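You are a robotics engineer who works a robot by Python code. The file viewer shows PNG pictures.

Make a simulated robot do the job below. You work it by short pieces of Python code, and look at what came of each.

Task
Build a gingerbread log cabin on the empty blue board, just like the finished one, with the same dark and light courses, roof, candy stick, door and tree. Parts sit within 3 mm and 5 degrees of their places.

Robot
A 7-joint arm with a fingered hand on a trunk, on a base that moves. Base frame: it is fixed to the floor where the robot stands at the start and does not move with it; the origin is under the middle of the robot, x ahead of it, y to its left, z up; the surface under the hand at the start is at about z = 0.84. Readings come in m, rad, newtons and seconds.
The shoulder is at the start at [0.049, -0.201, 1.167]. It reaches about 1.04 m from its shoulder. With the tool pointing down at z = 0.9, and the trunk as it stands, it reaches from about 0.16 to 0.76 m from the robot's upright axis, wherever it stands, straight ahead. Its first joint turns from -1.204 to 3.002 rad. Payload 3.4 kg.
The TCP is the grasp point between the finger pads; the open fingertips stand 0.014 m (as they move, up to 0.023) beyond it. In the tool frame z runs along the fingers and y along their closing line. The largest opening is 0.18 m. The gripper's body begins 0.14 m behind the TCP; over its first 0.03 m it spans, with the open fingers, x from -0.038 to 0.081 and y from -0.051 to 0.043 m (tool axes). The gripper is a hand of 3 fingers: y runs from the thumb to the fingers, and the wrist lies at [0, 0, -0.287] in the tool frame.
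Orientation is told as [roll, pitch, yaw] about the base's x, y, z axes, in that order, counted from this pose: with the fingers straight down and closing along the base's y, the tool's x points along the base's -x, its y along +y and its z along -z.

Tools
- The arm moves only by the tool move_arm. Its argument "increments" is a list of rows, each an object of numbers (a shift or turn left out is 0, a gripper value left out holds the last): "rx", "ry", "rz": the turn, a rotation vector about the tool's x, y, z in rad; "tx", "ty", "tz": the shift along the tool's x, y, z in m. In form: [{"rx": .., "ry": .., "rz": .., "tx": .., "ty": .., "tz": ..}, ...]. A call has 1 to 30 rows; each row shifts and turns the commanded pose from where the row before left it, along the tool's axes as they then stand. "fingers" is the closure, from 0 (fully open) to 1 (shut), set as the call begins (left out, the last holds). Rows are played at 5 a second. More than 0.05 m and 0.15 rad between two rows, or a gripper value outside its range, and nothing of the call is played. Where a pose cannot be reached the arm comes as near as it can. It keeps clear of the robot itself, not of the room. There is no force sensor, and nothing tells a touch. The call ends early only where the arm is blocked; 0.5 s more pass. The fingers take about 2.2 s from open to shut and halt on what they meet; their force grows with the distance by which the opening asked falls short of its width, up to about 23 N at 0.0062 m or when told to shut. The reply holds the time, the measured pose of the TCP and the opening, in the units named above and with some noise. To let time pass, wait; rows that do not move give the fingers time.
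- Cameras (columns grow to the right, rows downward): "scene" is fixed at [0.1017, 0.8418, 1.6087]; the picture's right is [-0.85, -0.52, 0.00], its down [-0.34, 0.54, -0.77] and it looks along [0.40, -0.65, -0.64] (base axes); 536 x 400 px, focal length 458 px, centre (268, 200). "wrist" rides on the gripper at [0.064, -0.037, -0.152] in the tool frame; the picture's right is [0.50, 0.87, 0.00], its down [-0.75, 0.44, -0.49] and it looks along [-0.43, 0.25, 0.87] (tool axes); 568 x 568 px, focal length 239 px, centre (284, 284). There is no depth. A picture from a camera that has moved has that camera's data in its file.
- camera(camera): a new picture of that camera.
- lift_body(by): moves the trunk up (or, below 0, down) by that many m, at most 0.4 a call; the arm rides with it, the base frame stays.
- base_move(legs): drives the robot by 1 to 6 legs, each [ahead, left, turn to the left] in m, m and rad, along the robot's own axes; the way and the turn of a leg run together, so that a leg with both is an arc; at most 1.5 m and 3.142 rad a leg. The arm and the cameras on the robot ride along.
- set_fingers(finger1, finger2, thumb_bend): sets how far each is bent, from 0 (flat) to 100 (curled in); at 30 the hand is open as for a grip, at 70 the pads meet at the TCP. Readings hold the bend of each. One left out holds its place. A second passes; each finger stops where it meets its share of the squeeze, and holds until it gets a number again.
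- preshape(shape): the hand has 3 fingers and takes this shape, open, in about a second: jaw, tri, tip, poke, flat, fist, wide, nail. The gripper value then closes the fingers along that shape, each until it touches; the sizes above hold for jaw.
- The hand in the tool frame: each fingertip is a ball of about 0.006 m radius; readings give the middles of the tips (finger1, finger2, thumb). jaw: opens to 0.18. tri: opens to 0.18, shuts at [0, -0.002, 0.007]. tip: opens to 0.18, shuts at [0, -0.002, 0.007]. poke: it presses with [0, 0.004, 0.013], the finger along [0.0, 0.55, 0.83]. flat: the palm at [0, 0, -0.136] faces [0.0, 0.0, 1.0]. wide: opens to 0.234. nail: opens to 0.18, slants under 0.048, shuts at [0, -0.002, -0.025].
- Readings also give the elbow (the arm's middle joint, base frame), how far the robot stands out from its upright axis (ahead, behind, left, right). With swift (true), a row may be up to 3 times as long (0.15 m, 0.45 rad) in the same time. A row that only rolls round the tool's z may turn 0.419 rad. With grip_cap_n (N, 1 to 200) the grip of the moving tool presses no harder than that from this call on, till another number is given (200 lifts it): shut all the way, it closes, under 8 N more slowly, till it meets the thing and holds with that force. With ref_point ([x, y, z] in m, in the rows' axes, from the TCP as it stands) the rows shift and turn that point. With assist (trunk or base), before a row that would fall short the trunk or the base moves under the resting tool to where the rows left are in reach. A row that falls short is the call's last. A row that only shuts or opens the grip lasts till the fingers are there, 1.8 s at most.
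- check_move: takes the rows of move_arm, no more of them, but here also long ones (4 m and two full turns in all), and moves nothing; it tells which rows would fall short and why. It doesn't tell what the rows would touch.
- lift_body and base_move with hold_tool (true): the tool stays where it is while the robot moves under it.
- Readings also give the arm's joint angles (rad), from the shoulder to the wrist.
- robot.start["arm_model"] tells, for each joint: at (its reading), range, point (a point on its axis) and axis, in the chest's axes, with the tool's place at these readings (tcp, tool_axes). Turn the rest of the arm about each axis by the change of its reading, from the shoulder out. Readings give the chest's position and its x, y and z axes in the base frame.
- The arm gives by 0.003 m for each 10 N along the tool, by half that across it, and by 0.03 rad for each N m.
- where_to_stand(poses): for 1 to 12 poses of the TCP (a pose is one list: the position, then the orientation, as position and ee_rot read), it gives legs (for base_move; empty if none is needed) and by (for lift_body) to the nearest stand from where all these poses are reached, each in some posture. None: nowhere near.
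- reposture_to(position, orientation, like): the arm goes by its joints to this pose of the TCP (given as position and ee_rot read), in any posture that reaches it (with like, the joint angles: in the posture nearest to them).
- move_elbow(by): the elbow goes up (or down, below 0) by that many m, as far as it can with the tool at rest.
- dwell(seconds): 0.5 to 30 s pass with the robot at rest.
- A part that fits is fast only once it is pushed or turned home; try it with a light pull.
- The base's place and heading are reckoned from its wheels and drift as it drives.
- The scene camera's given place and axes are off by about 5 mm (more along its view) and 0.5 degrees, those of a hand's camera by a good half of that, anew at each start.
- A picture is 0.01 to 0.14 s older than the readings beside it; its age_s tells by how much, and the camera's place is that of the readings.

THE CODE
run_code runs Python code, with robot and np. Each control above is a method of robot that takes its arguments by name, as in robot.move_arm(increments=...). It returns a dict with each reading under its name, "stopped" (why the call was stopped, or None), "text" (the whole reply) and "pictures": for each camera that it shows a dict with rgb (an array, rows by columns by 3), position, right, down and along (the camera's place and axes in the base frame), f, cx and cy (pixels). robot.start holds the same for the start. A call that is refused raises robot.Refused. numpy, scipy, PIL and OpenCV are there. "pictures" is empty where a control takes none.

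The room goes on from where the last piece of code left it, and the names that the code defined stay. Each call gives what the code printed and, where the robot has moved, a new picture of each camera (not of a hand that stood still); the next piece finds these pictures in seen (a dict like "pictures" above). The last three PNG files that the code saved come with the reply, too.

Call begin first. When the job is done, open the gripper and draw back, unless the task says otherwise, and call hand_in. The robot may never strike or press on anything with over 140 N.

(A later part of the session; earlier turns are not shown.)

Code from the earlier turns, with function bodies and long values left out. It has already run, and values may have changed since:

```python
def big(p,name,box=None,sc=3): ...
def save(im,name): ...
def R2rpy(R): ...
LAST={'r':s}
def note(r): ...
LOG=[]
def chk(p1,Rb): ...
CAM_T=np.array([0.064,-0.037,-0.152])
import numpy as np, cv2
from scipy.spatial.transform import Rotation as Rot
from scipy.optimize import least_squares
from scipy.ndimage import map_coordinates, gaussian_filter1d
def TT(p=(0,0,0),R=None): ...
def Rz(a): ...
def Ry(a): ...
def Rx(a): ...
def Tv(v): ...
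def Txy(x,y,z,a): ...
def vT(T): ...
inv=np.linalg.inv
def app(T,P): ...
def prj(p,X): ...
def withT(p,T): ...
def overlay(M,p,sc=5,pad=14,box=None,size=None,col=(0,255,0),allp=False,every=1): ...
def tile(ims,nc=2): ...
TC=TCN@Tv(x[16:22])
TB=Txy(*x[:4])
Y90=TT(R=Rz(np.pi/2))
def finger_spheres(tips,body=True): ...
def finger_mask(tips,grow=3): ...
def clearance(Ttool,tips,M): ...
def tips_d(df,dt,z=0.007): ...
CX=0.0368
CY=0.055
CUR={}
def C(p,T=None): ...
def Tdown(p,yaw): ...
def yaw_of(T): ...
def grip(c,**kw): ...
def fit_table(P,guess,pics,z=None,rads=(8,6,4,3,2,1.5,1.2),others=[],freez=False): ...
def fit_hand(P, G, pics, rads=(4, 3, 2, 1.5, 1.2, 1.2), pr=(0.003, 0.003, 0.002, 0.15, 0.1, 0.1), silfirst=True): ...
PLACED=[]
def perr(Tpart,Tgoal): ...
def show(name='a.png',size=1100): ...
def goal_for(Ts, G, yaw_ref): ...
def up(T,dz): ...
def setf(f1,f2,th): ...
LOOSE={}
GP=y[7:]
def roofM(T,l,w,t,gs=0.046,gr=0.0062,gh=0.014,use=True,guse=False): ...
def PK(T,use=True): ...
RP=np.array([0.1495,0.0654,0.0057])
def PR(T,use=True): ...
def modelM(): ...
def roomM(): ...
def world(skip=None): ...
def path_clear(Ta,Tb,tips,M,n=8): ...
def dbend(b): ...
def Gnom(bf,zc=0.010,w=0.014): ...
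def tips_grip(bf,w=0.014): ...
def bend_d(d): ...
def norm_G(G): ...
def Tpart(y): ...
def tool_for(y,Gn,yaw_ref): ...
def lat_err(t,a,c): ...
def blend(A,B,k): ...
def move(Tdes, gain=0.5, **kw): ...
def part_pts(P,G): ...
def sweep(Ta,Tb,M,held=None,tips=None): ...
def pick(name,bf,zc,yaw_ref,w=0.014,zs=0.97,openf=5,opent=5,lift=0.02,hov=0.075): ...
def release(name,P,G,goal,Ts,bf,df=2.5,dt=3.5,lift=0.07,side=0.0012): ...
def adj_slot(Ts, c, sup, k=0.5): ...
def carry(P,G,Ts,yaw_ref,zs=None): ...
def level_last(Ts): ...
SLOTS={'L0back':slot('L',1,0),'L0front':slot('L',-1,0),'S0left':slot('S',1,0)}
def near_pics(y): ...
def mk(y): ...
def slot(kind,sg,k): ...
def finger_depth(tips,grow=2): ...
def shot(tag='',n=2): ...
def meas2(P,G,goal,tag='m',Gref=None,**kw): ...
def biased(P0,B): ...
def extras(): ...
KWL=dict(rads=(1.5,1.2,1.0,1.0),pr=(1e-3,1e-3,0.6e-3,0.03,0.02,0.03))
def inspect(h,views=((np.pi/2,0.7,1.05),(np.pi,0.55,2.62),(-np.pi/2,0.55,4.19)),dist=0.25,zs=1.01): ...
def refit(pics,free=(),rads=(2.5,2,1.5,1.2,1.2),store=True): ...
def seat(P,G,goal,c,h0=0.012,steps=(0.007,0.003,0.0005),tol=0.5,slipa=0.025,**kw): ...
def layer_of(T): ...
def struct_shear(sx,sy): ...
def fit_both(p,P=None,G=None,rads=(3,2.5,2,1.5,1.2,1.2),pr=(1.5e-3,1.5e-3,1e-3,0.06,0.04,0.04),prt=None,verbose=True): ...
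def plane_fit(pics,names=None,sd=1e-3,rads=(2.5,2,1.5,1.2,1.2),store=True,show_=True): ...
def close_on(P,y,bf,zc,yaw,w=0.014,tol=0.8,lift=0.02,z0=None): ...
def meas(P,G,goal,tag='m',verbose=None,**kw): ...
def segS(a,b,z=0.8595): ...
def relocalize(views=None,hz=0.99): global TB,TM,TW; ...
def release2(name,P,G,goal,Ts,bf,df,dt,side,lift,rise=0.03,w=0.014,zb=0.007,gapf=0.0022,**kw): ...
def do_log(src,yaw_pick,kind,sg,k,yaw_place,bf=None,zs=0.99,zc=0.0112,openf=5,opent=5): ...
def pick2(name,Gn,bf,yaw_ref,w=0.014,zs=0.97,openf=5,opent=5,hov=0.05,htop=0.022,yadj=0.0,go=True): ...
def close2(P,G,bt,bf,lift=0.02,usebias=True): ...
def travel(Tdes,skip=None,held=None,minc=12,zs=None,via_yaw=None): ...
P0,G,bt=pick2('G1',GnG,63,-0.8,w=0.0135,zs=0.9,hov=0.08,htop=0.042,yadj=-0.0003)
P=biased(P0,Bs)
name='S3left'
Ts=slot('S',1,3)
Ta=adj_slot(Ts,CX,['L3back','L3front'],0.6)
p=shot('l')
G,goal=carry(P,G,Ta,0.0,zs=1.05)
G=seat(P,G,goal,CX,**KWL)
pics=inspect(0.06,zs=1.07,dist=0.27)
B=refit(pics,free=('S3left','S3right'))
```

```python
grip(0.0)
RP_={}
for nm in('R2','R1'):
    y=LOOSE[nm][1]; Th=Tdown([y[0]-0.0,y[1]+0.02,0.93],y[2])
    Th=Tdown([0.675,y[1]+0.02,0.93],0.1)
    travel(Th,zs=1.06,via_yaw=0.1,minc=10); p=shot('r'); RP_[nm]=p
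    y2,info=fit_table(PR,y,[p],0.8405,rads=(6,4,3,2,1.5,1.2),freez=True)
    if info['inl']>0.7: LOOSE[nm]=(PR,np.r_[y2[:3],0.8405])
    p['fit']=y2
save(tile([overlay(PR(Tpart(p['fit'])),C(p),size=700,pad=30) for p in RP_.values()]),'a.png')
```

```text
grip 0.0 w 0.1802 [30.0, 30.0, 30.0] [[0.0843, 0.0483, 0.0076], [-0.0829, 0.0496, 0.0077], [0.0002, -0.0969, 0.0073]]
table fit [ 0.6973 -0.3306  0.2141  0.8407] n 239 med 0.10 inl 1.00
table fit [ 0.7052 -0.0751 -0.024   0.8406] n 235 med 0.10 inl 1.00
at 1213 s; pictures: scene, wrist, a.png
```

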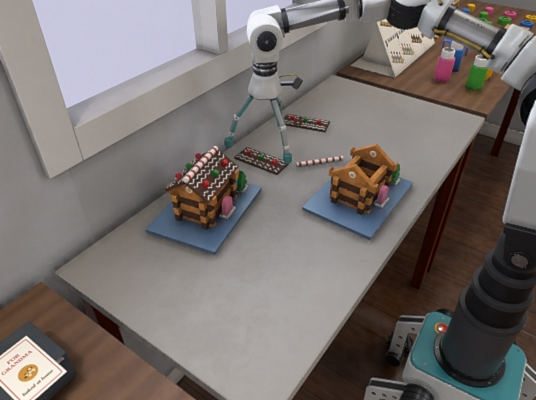

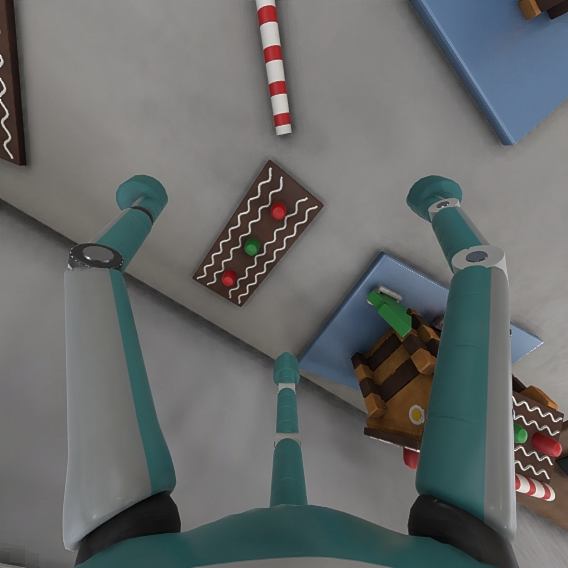

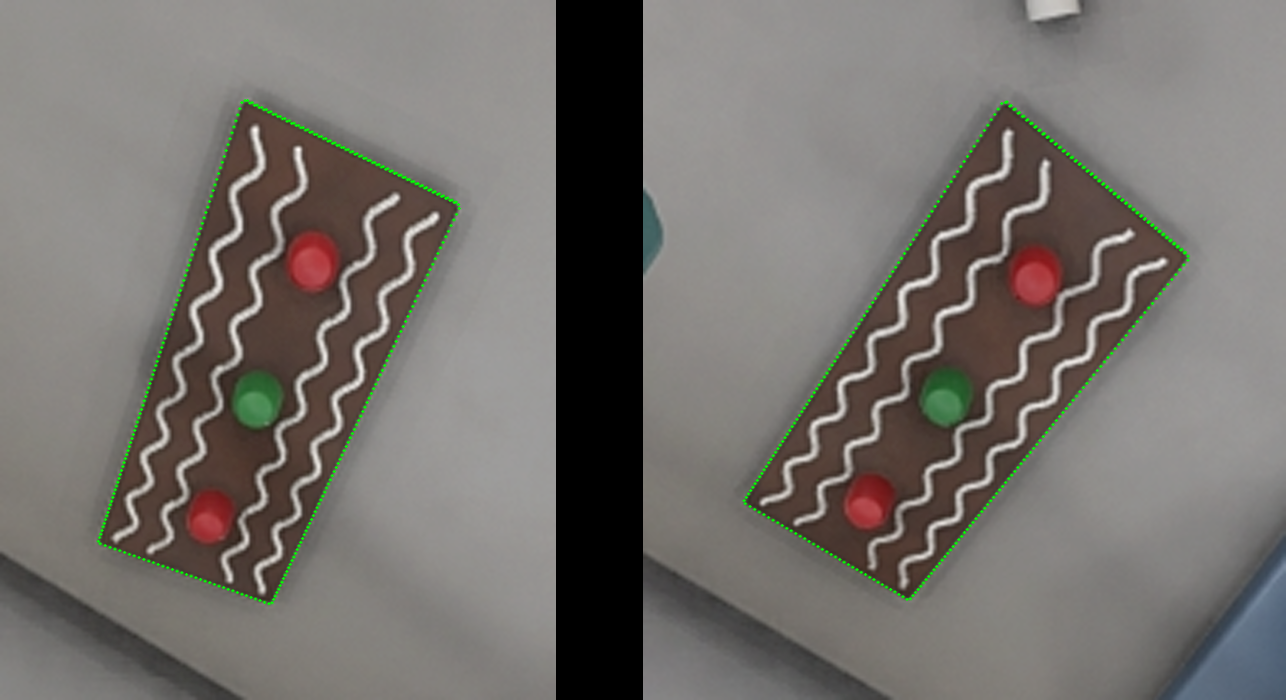

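```python
Lg,xa,he,top=GP[:4]; SL=np.arctan2(top-he,xa)
def roof_slot(sg,gap=0.0,dz=-0.0008,actual=True):
    zc=SLOTS['S3left'][2,3]+dz-0.009+he; d=RP[1]/2+gap
    T=TT([sg*(xa-d*np.cos(SL)),0,zc+d*np.sin(SL)],Ry(sg*SL))@Y90
    if actual:
        g={n:T_ for n,_,T_ in PLACED}; xl,xr=g['S3left'][0,3],g['S3right'][0,3]
        T=Txy((xl+xr)/2,0,0,-(xl-xr)/(2*CY))@T
    return T
print(np.degrees(SL)); print(roof_slot(1).round(4))
GnR=TT([0,0,0.007+0.0057+0.0075],Rx(np.pi))
for sg in(1,-1):
    for tw in(0,np.pi):
        Tt=TB@roof_slot(sg)@TT(R=Rz(tw))@inv(GnR)
        Tu=Tt@TT([0,0,-0.05])
        res=robot.where_to_stand(poses=[list(T[:3,3])+list(R2rpy(T[:3,:3])) for T in(Tt,Tu)])
        print(sg,tw,'yaw %.2f'%yaw_of(Tt),'wrist',app(Tt,[0,0,-0.287]).round(3),'cam',app(Tt,CAM_T).round(3),clearance(Tt,tips_d(0.022,0.022),world()),res['text'][:200]); print('   ',chk(Tu[:3,3],Tu[:3,:3])[:400])
print([ (j['range']) for j in robot.start['arm_model']['joints']] if 'joints' in robot.start['arm_model'] else robot.start['arm_model'])
```

```text
35.1682525111269
[[ 0.0136 -0.8174  0.5759  0.0278]
 [ 0.9999  0.0111 -0.0078 -0.0004]
 [-0.      0.576   0.8175  0.1026]
 [ 0.      0.      0.      1.    ]]
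1 0 yaw 4.63 wrist [ 0.603 -0.084  1.208] cam [ 0.5   -0.011  1.119] (np.float64(15.6), 77, 1, 39) legs: []
by: -0.1
    would fall short: row 5, 6, 7 (row 5: joint 3, 7 at its end (1 is at the shoulder); short by 0.03 m and 0.227 rad; another posture of the arm reaches the last pose; with assist the robot looks for a place from which the rows are in reach)
fingertips at the last pose, as now bent (base frame): [[0.508, 0.008, 0.981], [0.495, -0.157, 0.98], [0.383, -0.065, 1.064]]
1 3.141592653589793 yaw 1.49 wrist [ 0.603 -0.084  1.208] cam [ 0.551 -0.144  1.077] (np.float64(14.8), 75, 2, 65) legs: []
by: -0.1
    every row is in reach
fingertips at the last pose, as now bent (base frame): [[0.416, -0.151, 1.036], [0.428, 0.015, 1.036], [0.541, -0.078, 0.953]]
-1 0 yaw 4.63 wrist [ 0.194 -0.051  1.208] cam [0.246 0.009 1.077] (np.float64(14.6), 76, 2, 65) legs: []
by: 0.0
    would fall short: row 3, 4, 5, 6, 7 (row 3: joint 3, 7 at its end (1 is at the shoulder); short by 0.018 m and 0.087 rad; another posture of the arm reaches the last pose; with assist the robot looks for a place from which the rows are in reach)
fingertips at the last pose, as now bent (base frame): [[0.379, 0.019, 1.036], [0.367, -0.147, 1.036], [0.254, -0.055, 0.952]]
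-1 3.141592653589793 yaw 1.49 wrist [ 0.194 -0.051  1.208] cam [ 0.297 -0.124  1.119] (np.float64(16.1), 78, 1, 39) legs: []
by: 0.0
    every row is in reach
fingertips at the last pose, as now bent (base frame): [[0.287, -0.14, 0.981], [0.3, 0.025, 0.979], [0.412, -0.067, 1.064]]
{'at': [1.7113, 0.99344, -1.12347, 1.94011, -1.36328, 2.01306, 2.56825], 'range': [[-1.15192, 2.96706], [-0.40143, 2.56563], [-2.56563, 2.56563], [0.03491, 2.51327], [-2.86234, 2.86234], [-2.00713, 2.00713], [-3.00197, 3.00197]], 'point': [[0.0163, -0.1205, 0.0009], [0.0162, -0.1954, 0.0013], [0.0786, -0.2921, 0.0108], [0.246, -0.5019, 0.05], [0.3207, -0.4344, 0.1119], [0.3727, -0.2141, 0.219], [0.3783, -0.2146, 0.1643]], 'axis': [[-0.0005, -1.0, 0.0048], [0.143, -0.0048, -0.9897], [0.5399, -0.8377, 0.0821], [-0.4878, -0.2319, 0.8416], [0.4448, 0.7635, 0.4682], [-0.8355, 0.5421, -0.0901], [0.1011, -0.0096, -0.9948]], 'slides': [False, False, False, False, False, False, False], 'tcp': [0.4017, -0.2168, -0.0668], 'tool_axes': [[-0.9949, -0.0005, -0.1011], [0.0005, 1.0, -0.0096], [0.1011, -0.0096, -0.9948]]}
at 1213 s; pictures: scene, wrist
```

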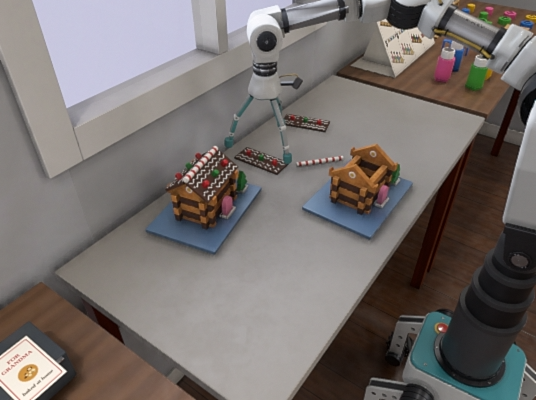

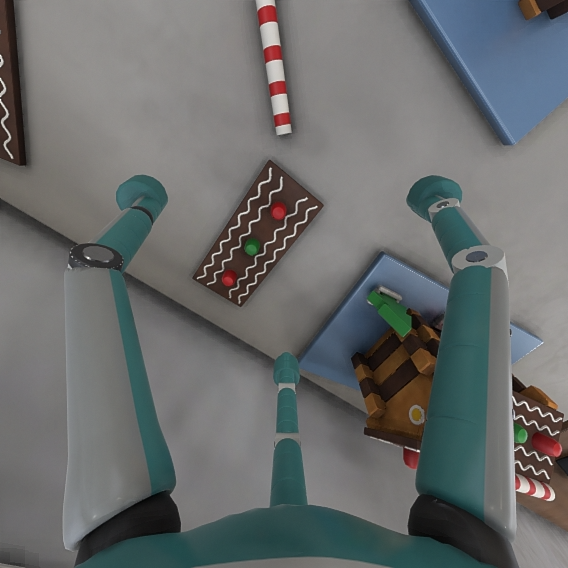

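```python
grip(0.8)
travel(Tdown([0.45,-0.07,1.07],1.5),via_yaw=1.5)
Tt=TB@roof_slot(1)@TT(R=Rz(np.pi))@inv(GnR); Tu=Tt@TT([0,0,-0.04])
print(sweep(CUR['T'],Tu,world())); move(Tu,step=0.03); p=shot('dry'); print(LAST['r']['text']); print(chk(Tt[:3,3],Tt[:3,:3]))
T,_=fit_both(p,rads=(3,2.5,2,1.5,1.2,1.2)); print(CUR['q'],vT(inv(Tu)@T).round(4)); show()
```

```text
grip 0.8 w 0.0353 [62.0, 62.0, 62.0] [[0.0204, 0.0127, 0.0079], [-0.0211, 0.0121, 0.0081], [0.0004, -0.0241, 0.0068]]
(46.9, 78)
clock: 1223.2
position: [0.4608, -0.071, 1.0064]
ee_rot: [0.614, 0.003, 1.49]
width: 0.0353
shape: jaw
bend: [62.0, 62.0, 62.0]
fingertips: [[0.0204, 0.0127, 0.0079], [-0.0211, 0.0121, 0.0081], [0.0004, -0.0241, 0.0068]]
joint angles: [1.925, 0.321, -1.864, 1.271, -0.77, 1.789, 1.011]
elbow: [0.4202, -0.3796, 1.2462]
joints allow a turn about the tool's z of: [2.269, -4.014]
trunk travel left (down, up): [-0.27, 0.273]
robot x, y, heading: [0.0016, -0.0883, 0.005]
stands out: [0.725, 0.266, 0.253, 0.379]
chest position: [0.0377, -0.0907, 1.1635]
chest axes: [[0.9944, 0.0062, -0.1052], [-0.006, 1.0, 0.0027], [0.1052, -0.0021, 0.9945]]
every row is in reach
fingertips at the last pose, as now bent (base frame): [[0.423, -0.091, 0.975], [0.426, -0.049, 0.974], [0.454, -0.072, 0.954]]
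corr [-0.4 -0.3 -0.3] lean [ 0.3 -0.1] s0.88 [-0.0013  0.0004  0.0002 -0.0003  0.0003  0.0039]
at 1223 s; pictures: scene, wrist, a.png
```

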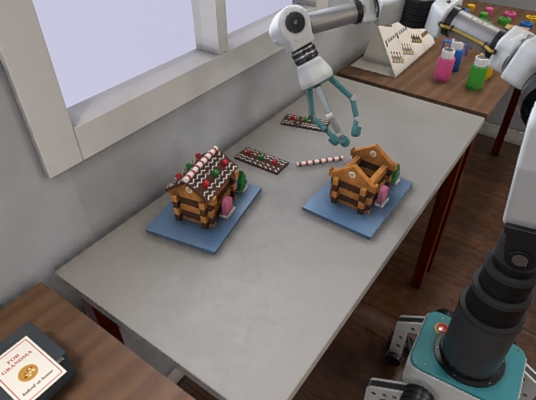

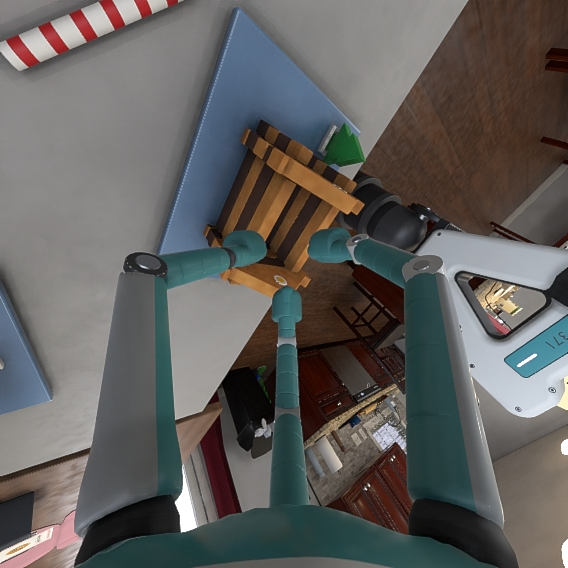

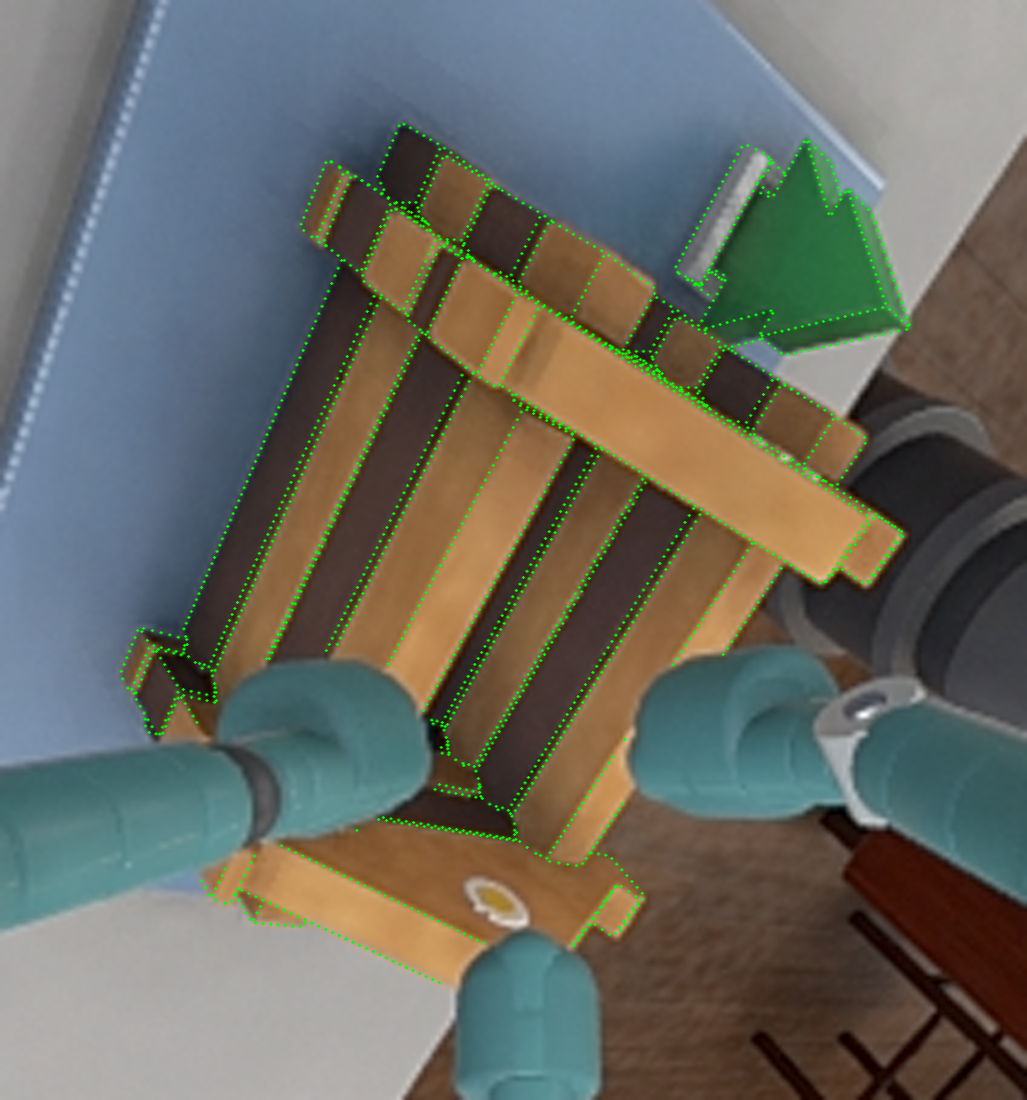

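```python
move(Tdown([0.42,-0.07,1.05],1.5),step=0.03)
Tt=TB@roof_slot(-1)@TT(R=Rz(np.pi))@inv(GnR); Tu=Tt@TT([0,0,-0.04])
print(sweep(CUR['T'],Tu,world())); print(chk(Tu[:3,3],Tu[:3,:3])); move(Tu,step=0.02,astep=0.06); p=shot('dry'); print(LAST['r']['text']); print(chk(Tt[:3,3],Tt[:3,:3]))
T,_=fit_both(p,rads=(3,2.5,2,1.5,1.2,1.2)); print(CUR['q'],vT(inv(Tu)@T).round(4)); show()
```

```text
(42.7, 78)
every row is in reach
fingertips at the last pose, as now bent (base frame): [[0.329, -0.083, 0.996], [0.333, -0.041, 0.995], [0.36, -0.064, 1.017]]
clock: 1228.5
position: [0.3372, -0.0614, 1.0059]
ee_rot: [-0.613, -0.003, 1.496]
width: 0.0353
shape: jaw
bend: [62.0, 62.0, 62.0]
fingertips: [[0.0204, 0.0127, 0.0079], [-0.0211, 0.0121, 0.0081], [0.0004, -0.0241, 0.0068]]
joint angles: [2.564, 0.103, -1.765, 2.367, -1.457, 1.299, 2.279]
elbow: [0.2998, -0.2983, 1.4589]
joints allow a turn about the tool's z of: [0.873, -5.236]
trunk travel left (down, up): [-0.272, 0.27]
robot x, y, heading: [0.0015, -0.0883, 0.005]
stands out: [0.381, 0.266, 0.253, 0.292]
chest position: [0.0347, -0.0901, 1.1652]
chest axes: [[0.9948, 0.0061, -0.1014], [-0.006, 1.0, 0.0018], [0.1014, -0.0012, 0.9948]]
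every row is in reach
fingertips at the last pose, as now bent (base frame): [[0.349, -0.086, 0.961], [0.353, -0.044, 0.96], [0.381, -0.067, 0.982]]
corr [ 0.4 -0.2 -0.3] lean [-0.5 -0.4] s0.89 [-0.001  -0.0007  0.0005  0.001  -0.005  -0.0028]
at 1229 s; pictures: scene, wrist, a.png
```

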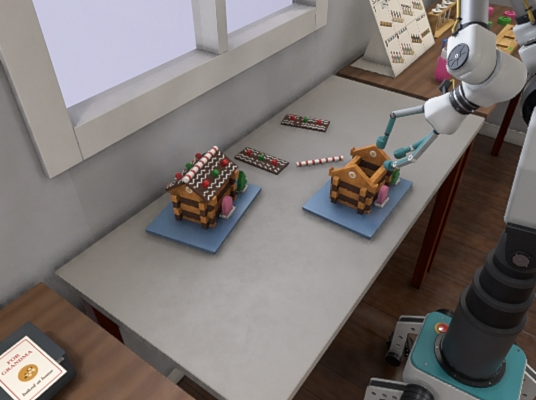

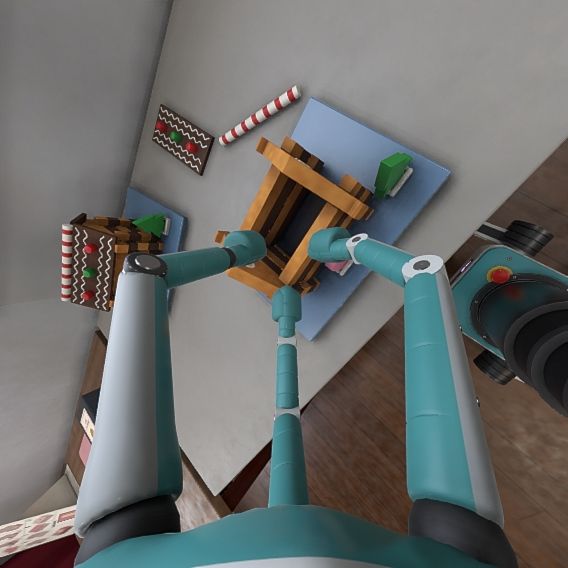

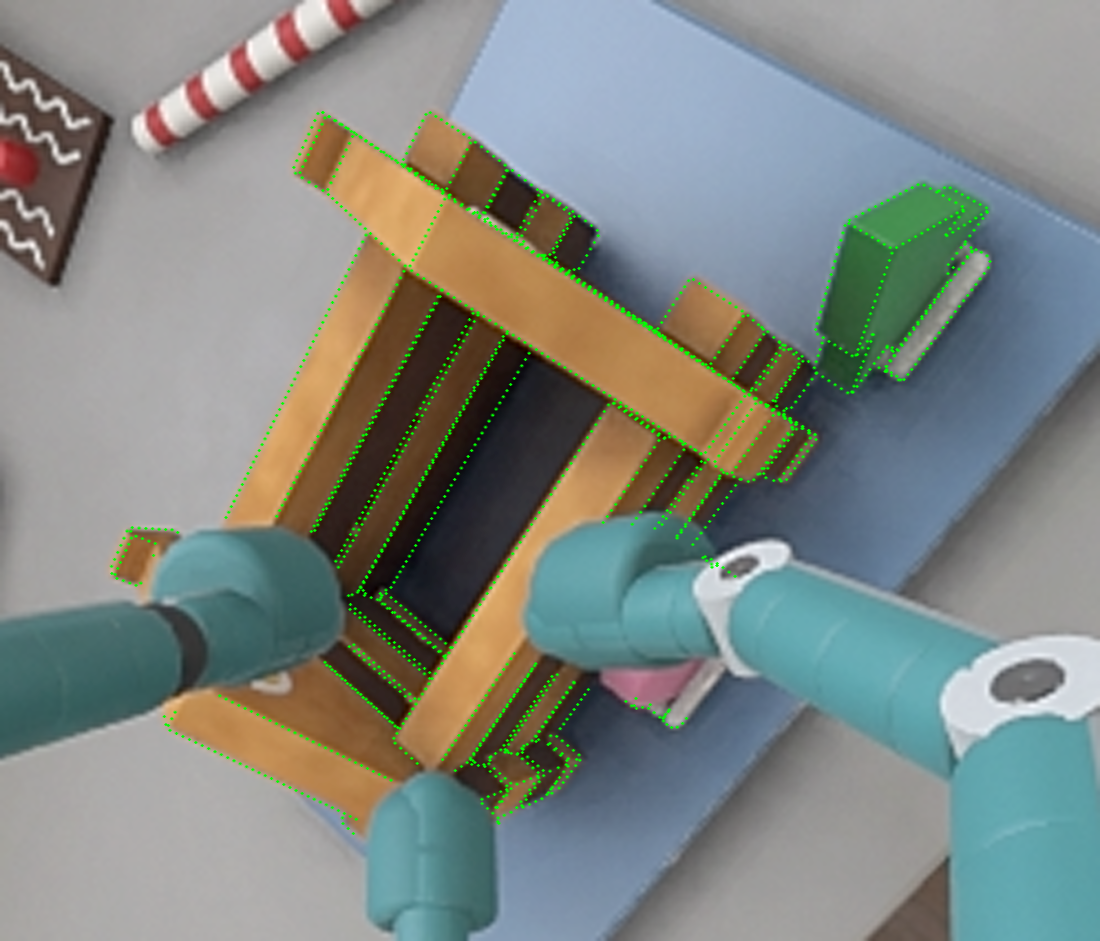

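```python
move(Tdown([0.42,-0.07,1.06],1.5),step=0.02,astep=0.08)
travel(Tdown([0.62,-0.30,1.0],0.214),zs=1.06,via_yaw=0.214)
P0,G,bt=pick2('R2',GnR,68,0.214,w=0.0122,zs=0.9,hov=0.06,htop=0.02); print(bt)
save(big(CUR['p'],*[0]*0) if False else overlay(P0(CUR['T']@G),C(CUR['p']),size=1000,pad=20),'a.png')
```

```text
setf [63.0, 63.0, 63.0] [[19.3, 10.3, 7.5], [-18.9, 11.6, 7.9], [-0.4, -21.3, 7.0]] w 0.0235 None
R2 yaw 0.21 approach clearance (52.0, 73)
table fit [ 0.6976 -0.3294  0.2154  0.841 ] n 195 med 0.10 inl 1.00
table fit [ 0.6973 -0.3295  0.2149  0.841 ] n 237 med 0.10 inl 0.99
table fit [ 0.6976 -0.3309  0.2141  0.8406] n 274 med 0.13 inl 1.00
  err [ 0.6  0.4 -0.6 -0.3  1.3 -1.6]
67.99126637554585
at 1243 s; pictures: scene, wrist, a.png
```

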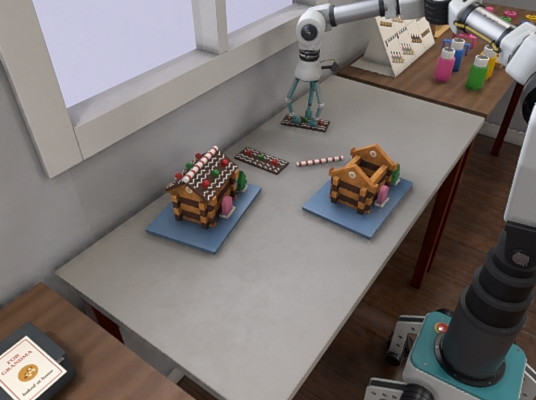

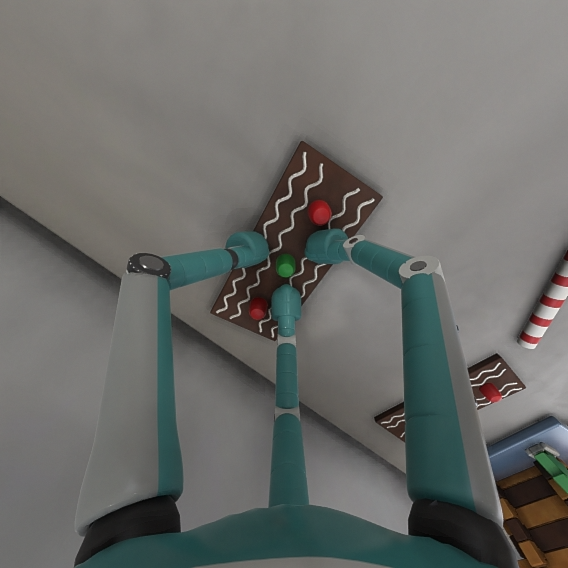

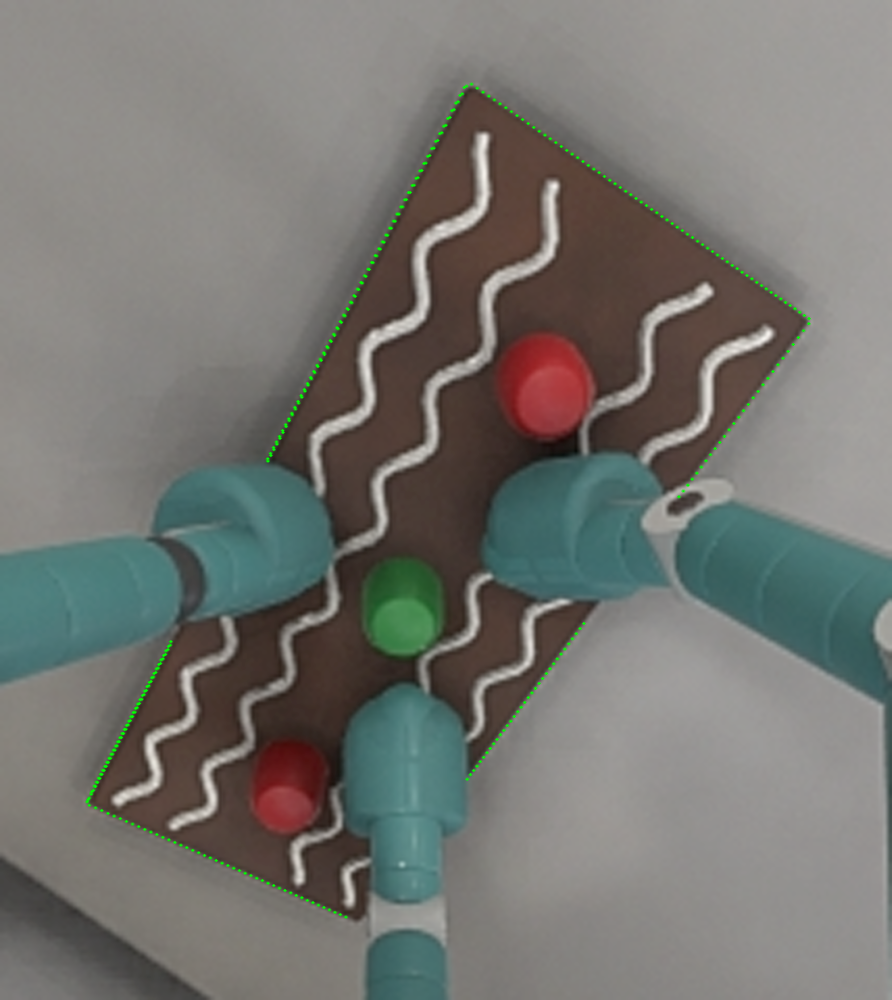

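```python
Gf,info=fit_hand(P0,G,[CUR['p']],rads=(1.5,1.2,1.0,1.0),pr=(1e-3,1e-3,0.6e-3,0.03,0.03,0.03)); print('bias',(vT(inv(G)@Gf)*1000).round(1))
setf(66,66,66); setf(67,67,67); setf(68,68,68)
p=shot('g'); G,info=fit_hand(P0,Gf,[p],rads=(2.5,2,1.5,1.2,1.2),pr=(1.5e-3,2e-3,0.7e-3,0.04,0.04,0.04))
setf(68,68,72)
p=shot('g'); G,info=fit_hand(P0,G,[p],rads=(2.5,2,1.5,1.2,1.2),pr=(1.5e-3,2e-3,0.7e-3,0.04,0.04,0.04))
move(up(CUR['T'],0.006),step=0.003)
for k in range(3):
    p=shot('l'); G,info=fit_hand(P0,G,[p],rads=(4,3,2.5,2,1.5,1.2,1.2),pr=(1.5e-3,1.5e-3,2e-3,0.06,0.06,0.06)); print(LAST['r']['clock'],LAST['r']['bend'],LAST['r']['fingertips'])
    if k<2: note(robot.dwell(seconds=4))
save(overlay(P0(G),withT(CUR['p'],TC),size=900,pad=30),'a.png')
```

```text
in hand mm [-0.59 -0.36 21.04] deg [-0.16  0.38 -0.13] n 360 med 0.10 inl 0.99 sd [0.07 0.07 0.25 8.7  4.3  1.17]
bias [ 0.  -0.  -0.2 -3.1  5.4 -0.6]
setf [66.0, 66.0, 65.0] [[12.3, 7.7, 6.9], [-13.1, 8.1, 7.0], [0.1, -15.6, 7.2]] w 0.0118 None
setf [67.0, 67.0, 67.0] [[11.8, 7.3, 7.6], [-11.6, 6.4, 7.3], [-0.1, -13.4, 6.7]] w 0.0082 None
setf [67.0, 68.0, 68.0] [[9.5, 5.7, 8.1], [-10.1, 5.8, 8.4], [0.4, -11.6, 8.0]] w 0.006 None
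in hand mm [ 0.8   0.26 21.45] deg [-0.25  0.36 -0.08] n 353 med 0.11 inl 0.99 sd [0.07 0.07 0.25 9.07 4.38 1.26]
setf [67.0, 67.0, 68.0] [[11.3, 6.7, 8.1], [-11.3, 5.0, 7.2], [0.5, -9.6, 7.8]] w 0.0048 None
in hand mm [ 0.58  1.57 21.38] deg [-0.28  0.45  0.46] n 362 med 0.12 inl 0.99 sd [0.07 0.07 0.26 9.3  4.55 1.26]
in hand mm [ 0.58  1.53 21.6 ] deg [ 5.1   1.04 -0.33] n 358 med 0.17 inl 0.75 sd [0.08 0.09 0.33 9.71 5.58 1.58]
1250.5 [67.0, 67.0, 68.0] [[0.0127, 0.0065, 0.008], [-0.0113, 0.005, 0.0072], [0.0001, -0.0093, 0.0068]]
in hand mm [ 0.56  1.54 21.46] deg [ 5.82  0.9  -0.37] n 359 med 0.12 inl 0.87 sd [0.08 0.11 0.32 8.95 5.44 1.71]
1255.0 [67.0, 67.0, 68.0] [[0.0127, 0.0065, 0.008], [-0.0113, 0.005, 0.0072], [0.0001, -0.0093, 0.0068]]
in hand mm [ 0.57  1.54 21.45] deg [ 5.84  0.88 -0.37] n 359 med 0.11 inl 0.87 sd [0.08 0.12 0.32 8.93 5.42 1.72]
1259.5 [67.0, 67.0, 68.0] [[0.0127, 0.0065, 0.008], [-0.0113, 0.005, 0.0072], [0.0001, -0.0093, 0.0068]]
at 1260 s; pictures: scene, wrist, a.png
```

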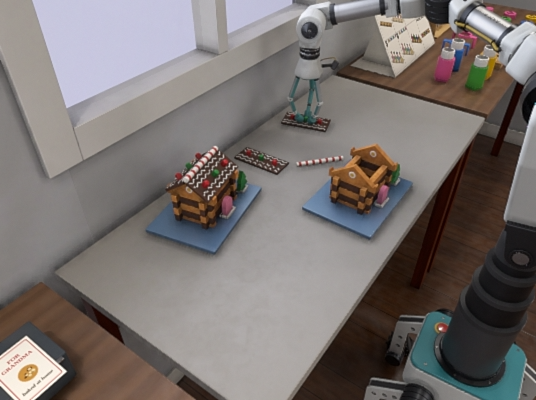

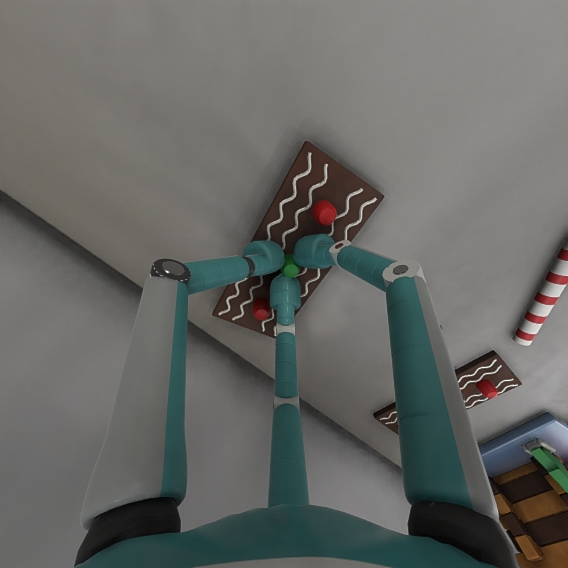

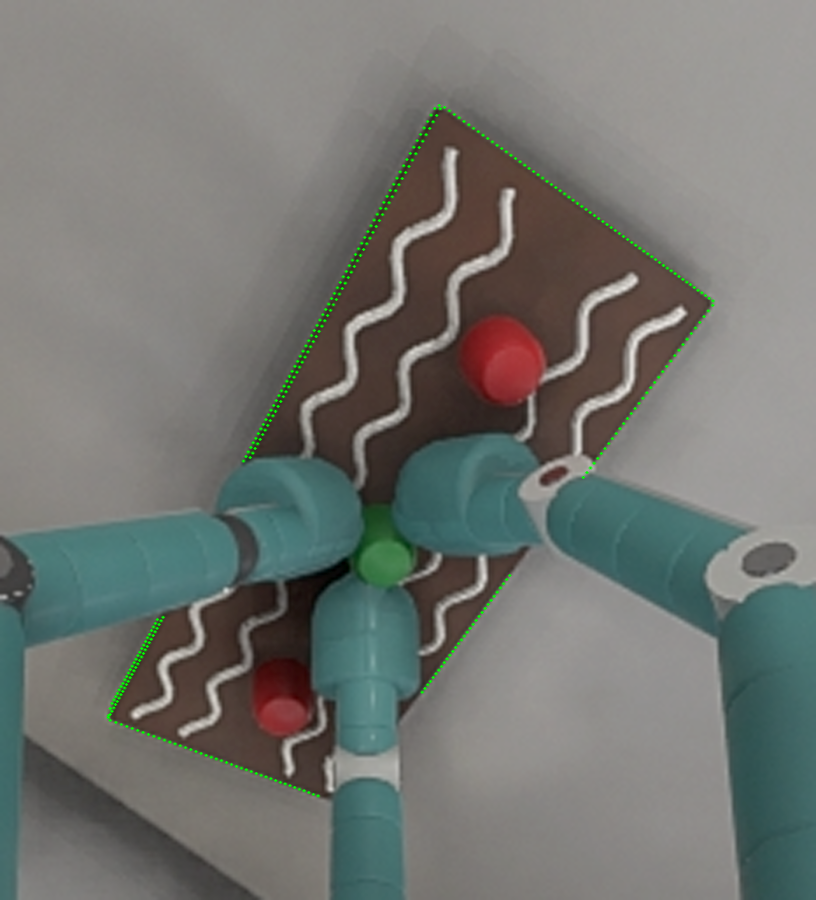

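```python
def bandp(p):
    g=np.log(p['rgb'].astype(np.float32).mean(2)+15); return cv2.GaussianBlur(g,(0,0),0.9)-cv2.GaussianBlur(g,(0,0),5)
def samp(im,uv): return map_coordinates(im,[uv[:,1]-.5,uv[:,0]-.5],order=3,mode='nearest')
def vis_ok(p,cam,T,X):
    uv=prj(cam,app(T,X)); ok=(uv>4).all(1)&(uv<564).all(1); uv=uv.clip(0,567)
    fm=finger_mask(p['read']['fingertips'],grow=5); ok&=~fm[uv[:,1].astype(int),uv[:,0].astype(int)]
    m=np.zeros((568,568),np.uint8)
    for k in(-1,0,1):
        a=np.linspace(0,6.28,16); Q=np.vstack([np.c_[k*0.046+0.0095*np.cos(a),0.0095*np.sin(a),0*a+RP[2]],np.c_[k*0.046+0.008*np.cos(a),0.008*np.sin(a),0*a+RP[2]+0.015]])
        cv2.fillConvexPoly(m,cv2.convexHull(prj(cam,app(T,Q)).astype(np.int32)),1)
    return ok&(m[uv[:,1].astype(int),uv[:,0].astype(int)]==0)
def plate_template(p,T):
    xs,ys=np.meshgrid(np.arange(-0.070,0.0701,0.0006),np.arange(-0.0285,0.0286,0.0006)); X=np.c_[xs.ravel(),ys.ravel(),0*xs.ravel()+RP[2]+0.0007]
    cam=C(p); ok=vis_ok(p,cam,T,X); X=X[ok]; return X,samp(bandp(p),prj(cam,app(T,X)))
def tex_fit(tmpl,p,G):
    cam=withT(p,TC); X,v0=tmpl; ok=vis_ok(p,cam,G,X); X=X[ok]; v0=v0[ok]; im=bandp(p)
    from scipy.ndimage import spline_filter
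    sp=spline_filter(im,3)
    def res(v):
        uv=prj(cam,app(G@Tv(v[:6]),X)); s=map_coordinates(sp,[uv[:,1]-.5,uv[:,0]-.5],order=3,prefilter=False,mode='nearest')
        return s-(1+v[6]+v[8]*X[:,0]*10+v[9]*X[:,1]*10)*v0-v[7]
    r=least_squares(res,np.zeros(10),x_scale=[1e-3]*3+[1e-2]*3+[.1]*4,loss='soft_l1',f_scale=0.08,diff_step=None)
    G2=G@Tv(r.x[:6]); print('tex   mm',(G2[:3,3]*1000).round(2),'deg',np.degrees(Rot.from_matrix(Rx(np.pi).T@G2[:3,:3]).as_euler('xyz')).round(2),'n',len(X),'rms %.3f of %.3f'%(r.fun.std(),v0.std()))
    return G2
TMPL={nm:plate_template(RP_[nm],Tpart(RP_[nm]['fit'])) for nm in RP_}
print(np.degrees(Rot.from_matrix((CUR['T']@G)[:3,:3]).as_euler('xyz')))
G2=tex_fit(TMPL['R2'],CUR['p'],G); G2=tex_fit(TMPL['R1'],CUR['p'],G)
```

```text
[   5.80262    0.75335 -167.94662]
tex   mm [ 0.25  1.64 21.01] deg [ 5.19  0.64 -0.27] n 9615 rms 0.102 of 0.278
tex   mm [ 0.24  1.6  20.95] deg [ 5.01  0.63 -0.25] n 9584 rms 0.103 of 0.270
at 1260 s; pictures: none, as the robot has not moved
```

```python
print([ (q['tag'],q['read']['bend']) for q in LOG[-8:]])
q=[q for q in LOG[-8:] if q['read']['bend'][0]<64.5][-1]; yq,_=fit_table(PR,LOOSE['R2'][1],[q],0.8405,rads=(2,1.5,1.2),freez=True)
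TMPL['near']=plate_template(q,Tpart(yq))
G=tex_fit(TMPL['near'],CUR['p'],G); del LOOSE['R2']
for sg in(-1,1):
    goal=goal_for(roof_slot(sg),G,1.5); Tt=goal@inv(G); print(sg,'tilt %.1f'%np.degrees(np.arccos(-Tt[2,2])),app(Tt,[0,0,-0.287]).round(3))
move(up(CUR['T'],0.05),step=0.012)
p=shot('l'); G=tex_fit(TMPL['near'],p,G)
```

```text
[('h', [63.0, 63.0, 63.0]), ('h', [63.0, 63.0, 63.0]), ('g', [63.0, 63.0, 63.0]), ('g', [67.0, 68.0, 68.0]), ('g', [67.0, 67.0, 68.0]), ('l', [67.0, 67.0, 68.0]), ('l', [67.0, 67.0, 68.0]), ('l', [67.0, 67.0, 68.0])]
table fit [ 0.6976 -0.3309  0.2141  0.8406] n 274 med 0.13 inl 1.00
tex   mm [ 0.35  1.81 21.27] deg [ 5.41  0.64 -0.29] n 5264 rms 0.091 of 0.272
-1 tilt 29.8 [ 0.22  -0.049  1.226]
1 tilt 40.6 [ 0.628 -0.082  1.19 ]
tex   mm [ 0.32  1.85 21.3 ] deg [ 5.41  0.75 -0.32] n 5180 rms 0.089 of 0.273
at 1262 s; pictures: scene, wrist
```

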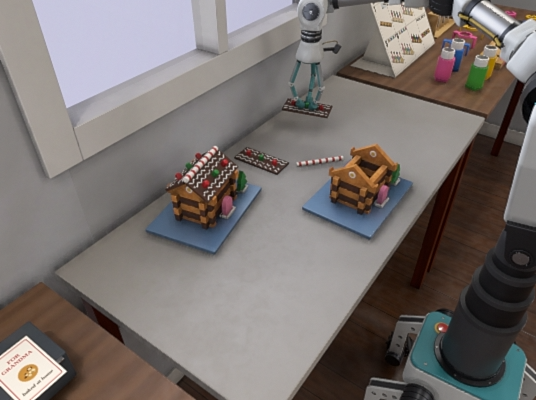

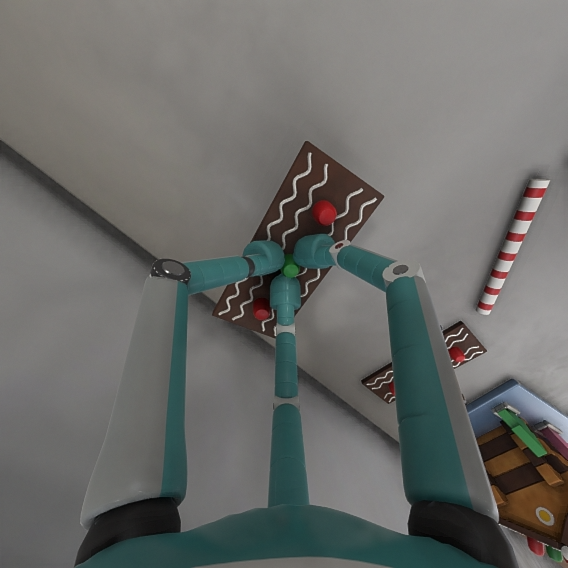

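```python
P=PR; H=part_pts(P,G)
travel(Tdown([0.50,-0.36,0.91],1.49),held=H,via_yaw=1.49)
Ts=roof_slot(-1,gap=0.0008); goal=goal_for(Ts,G,1.5); Tt=goal@inv(G)
T1=TT([0.48,-0.36,0.895],Tt[:3,:3]); print(sweep(CUR['T'],T1,world(),held=H), app(T1,H)[:,2].min(), app(T1,finger_spheres(LAST['r']['fingertips'])[:,:3])[:,2].min())
move(T1,step=0.02,astep=0.07)
for k in range(2):
    p=shot('l'); G=tex_fit(TMPL['near'],p,G)
    if k==0: note(robot.dwell(seconds=4))
save(overlay(P(G),withT(CUR['p'],TC),size=900,pad=30),'a.png')
```

```text
(99.0, -1) 0.8567624437432201 0.8856015183624231
tex   mm [ 0.34  2.03 21.15] deg [ 5.24  0.56 -0.68] n 5251 rms 0.091 of 0.272
tex   mm [ 0.34  2.03 21.14] deg [ 5.22  0.56 -0.68] n 5260 rms 0.091 of 0.272
at 1272 s; pictures: scene, wrist, a.png
```

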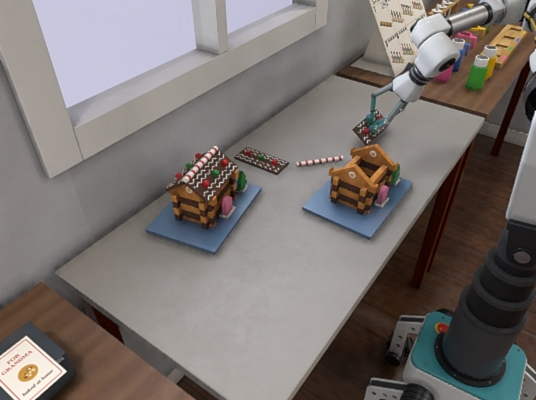

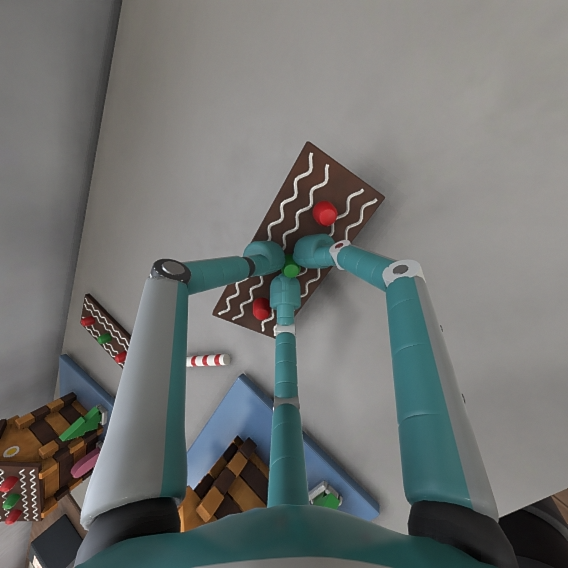

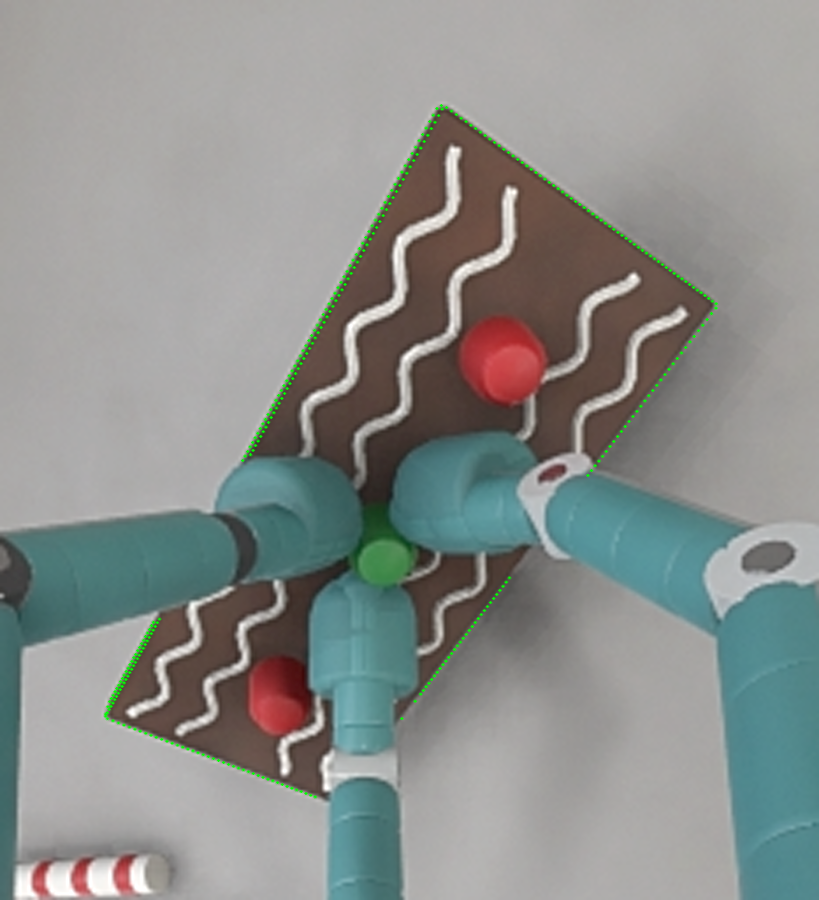

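```python
def measR(G,goal,tag='m'):
    p=shot(tag); G=tex_fit(TMPL['near'],p,G); T,_=fit_both(p,PR,G,rads=(2,1.5,1.2,1.0,1.0),pr=(1e-5,)*3+(1e-4,)*3)
    ge=TB@TT(np.r_[CUR['shear'],0])@inv(TB)@goal; t,a=perr(T@G,ge)
    print(tag,'mm',t.round(1),'deg',a.round(1),'|',CUR['q'])
    return G,t,a
goal=goal_for(Ts,G,1.5); H=part_pts(P,G)
print('goal axes',goal[:3,:3].round(2))
UPS=np.sign(goal[2,1])   # +y of the plate frame points up-slope if UPS>0
def offR(goal,h,s=0): return goal@TT([0,UPS*s,h])
travel(offR(goal,0.035,0.002)@inv(G),held=H,zs=1.06,minc=10)
G,t,a=measR(G,goal)
move(offR(goal,0.012,0.001)@inv(G),step=0.008,gain=0.8)
G,t,a=measR(G,goal); show(); print(UPS,LAST['r']['text'])
```

```text
goal axes [[-0.08  0.81 -0.57]
 [-1.   -0.07  0.05]
 [-0.    0.58  0.82]]
tex   mm [ 0.22  1.94 21.42] deg [ 5.26  0.66 -0.73] n 5247 rms 0.107 of 0.272
m mm [-0.2  3.7 33.7] deg [-0.   0.2 -0.2] | corr [-0.5 -0.7 -0.1] lean [-0.4 -0.2] s0.89 h0.87
tex   mm [ 0.2   1.98 21.43] deg [ 5.11  0.72 -0.76] n 5270 rms 0.105 of 0.272
m mm [-0.1  2.  13.3] deg [0.1 0.  0.1] | corr [-0.6 -0.8  0.1] lean [-0.1 -0.2] s0.91 h0.90
1.0 clock: 1279.9
position: [0.3554, -0.0655, 0.9895]
ee_rot: [-0.526, 0.019, 1.498]
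width: 0.0033
shape: fingers
bend: [67.0, 67.0, 68.0]
fingertips: [[0.012, 0.0053, 0.0075], [-0.0113, 0.005, 0.0072], [-0.0004, -0.0085, 0.0062]]
joint angles: [2.384, 0.169, -1.792, 2.313, -1.52, 1.351, 2.169]
elbow: [0.3438, -0.3198, 1.4219]
joints allow a turn about the tool's z of: [0.873, -5.061]
trunk travel left (down, up): [-0.279, 0.263]
robot x, y, heading: [0.0016, -0.0883, 0.005]
stands out: [0.426, 0.266, 0.253, 0.317]
chest position: [0.0331, -0.0895, 1.1752]
chest axes: [[0.9957, 0.0061, -0.0928], [-0.006, 1.0, 0.0021], [0.0928, -0.0015, 0.9957]]
at 1280 s; pictures: scene, wrist, a.png
```

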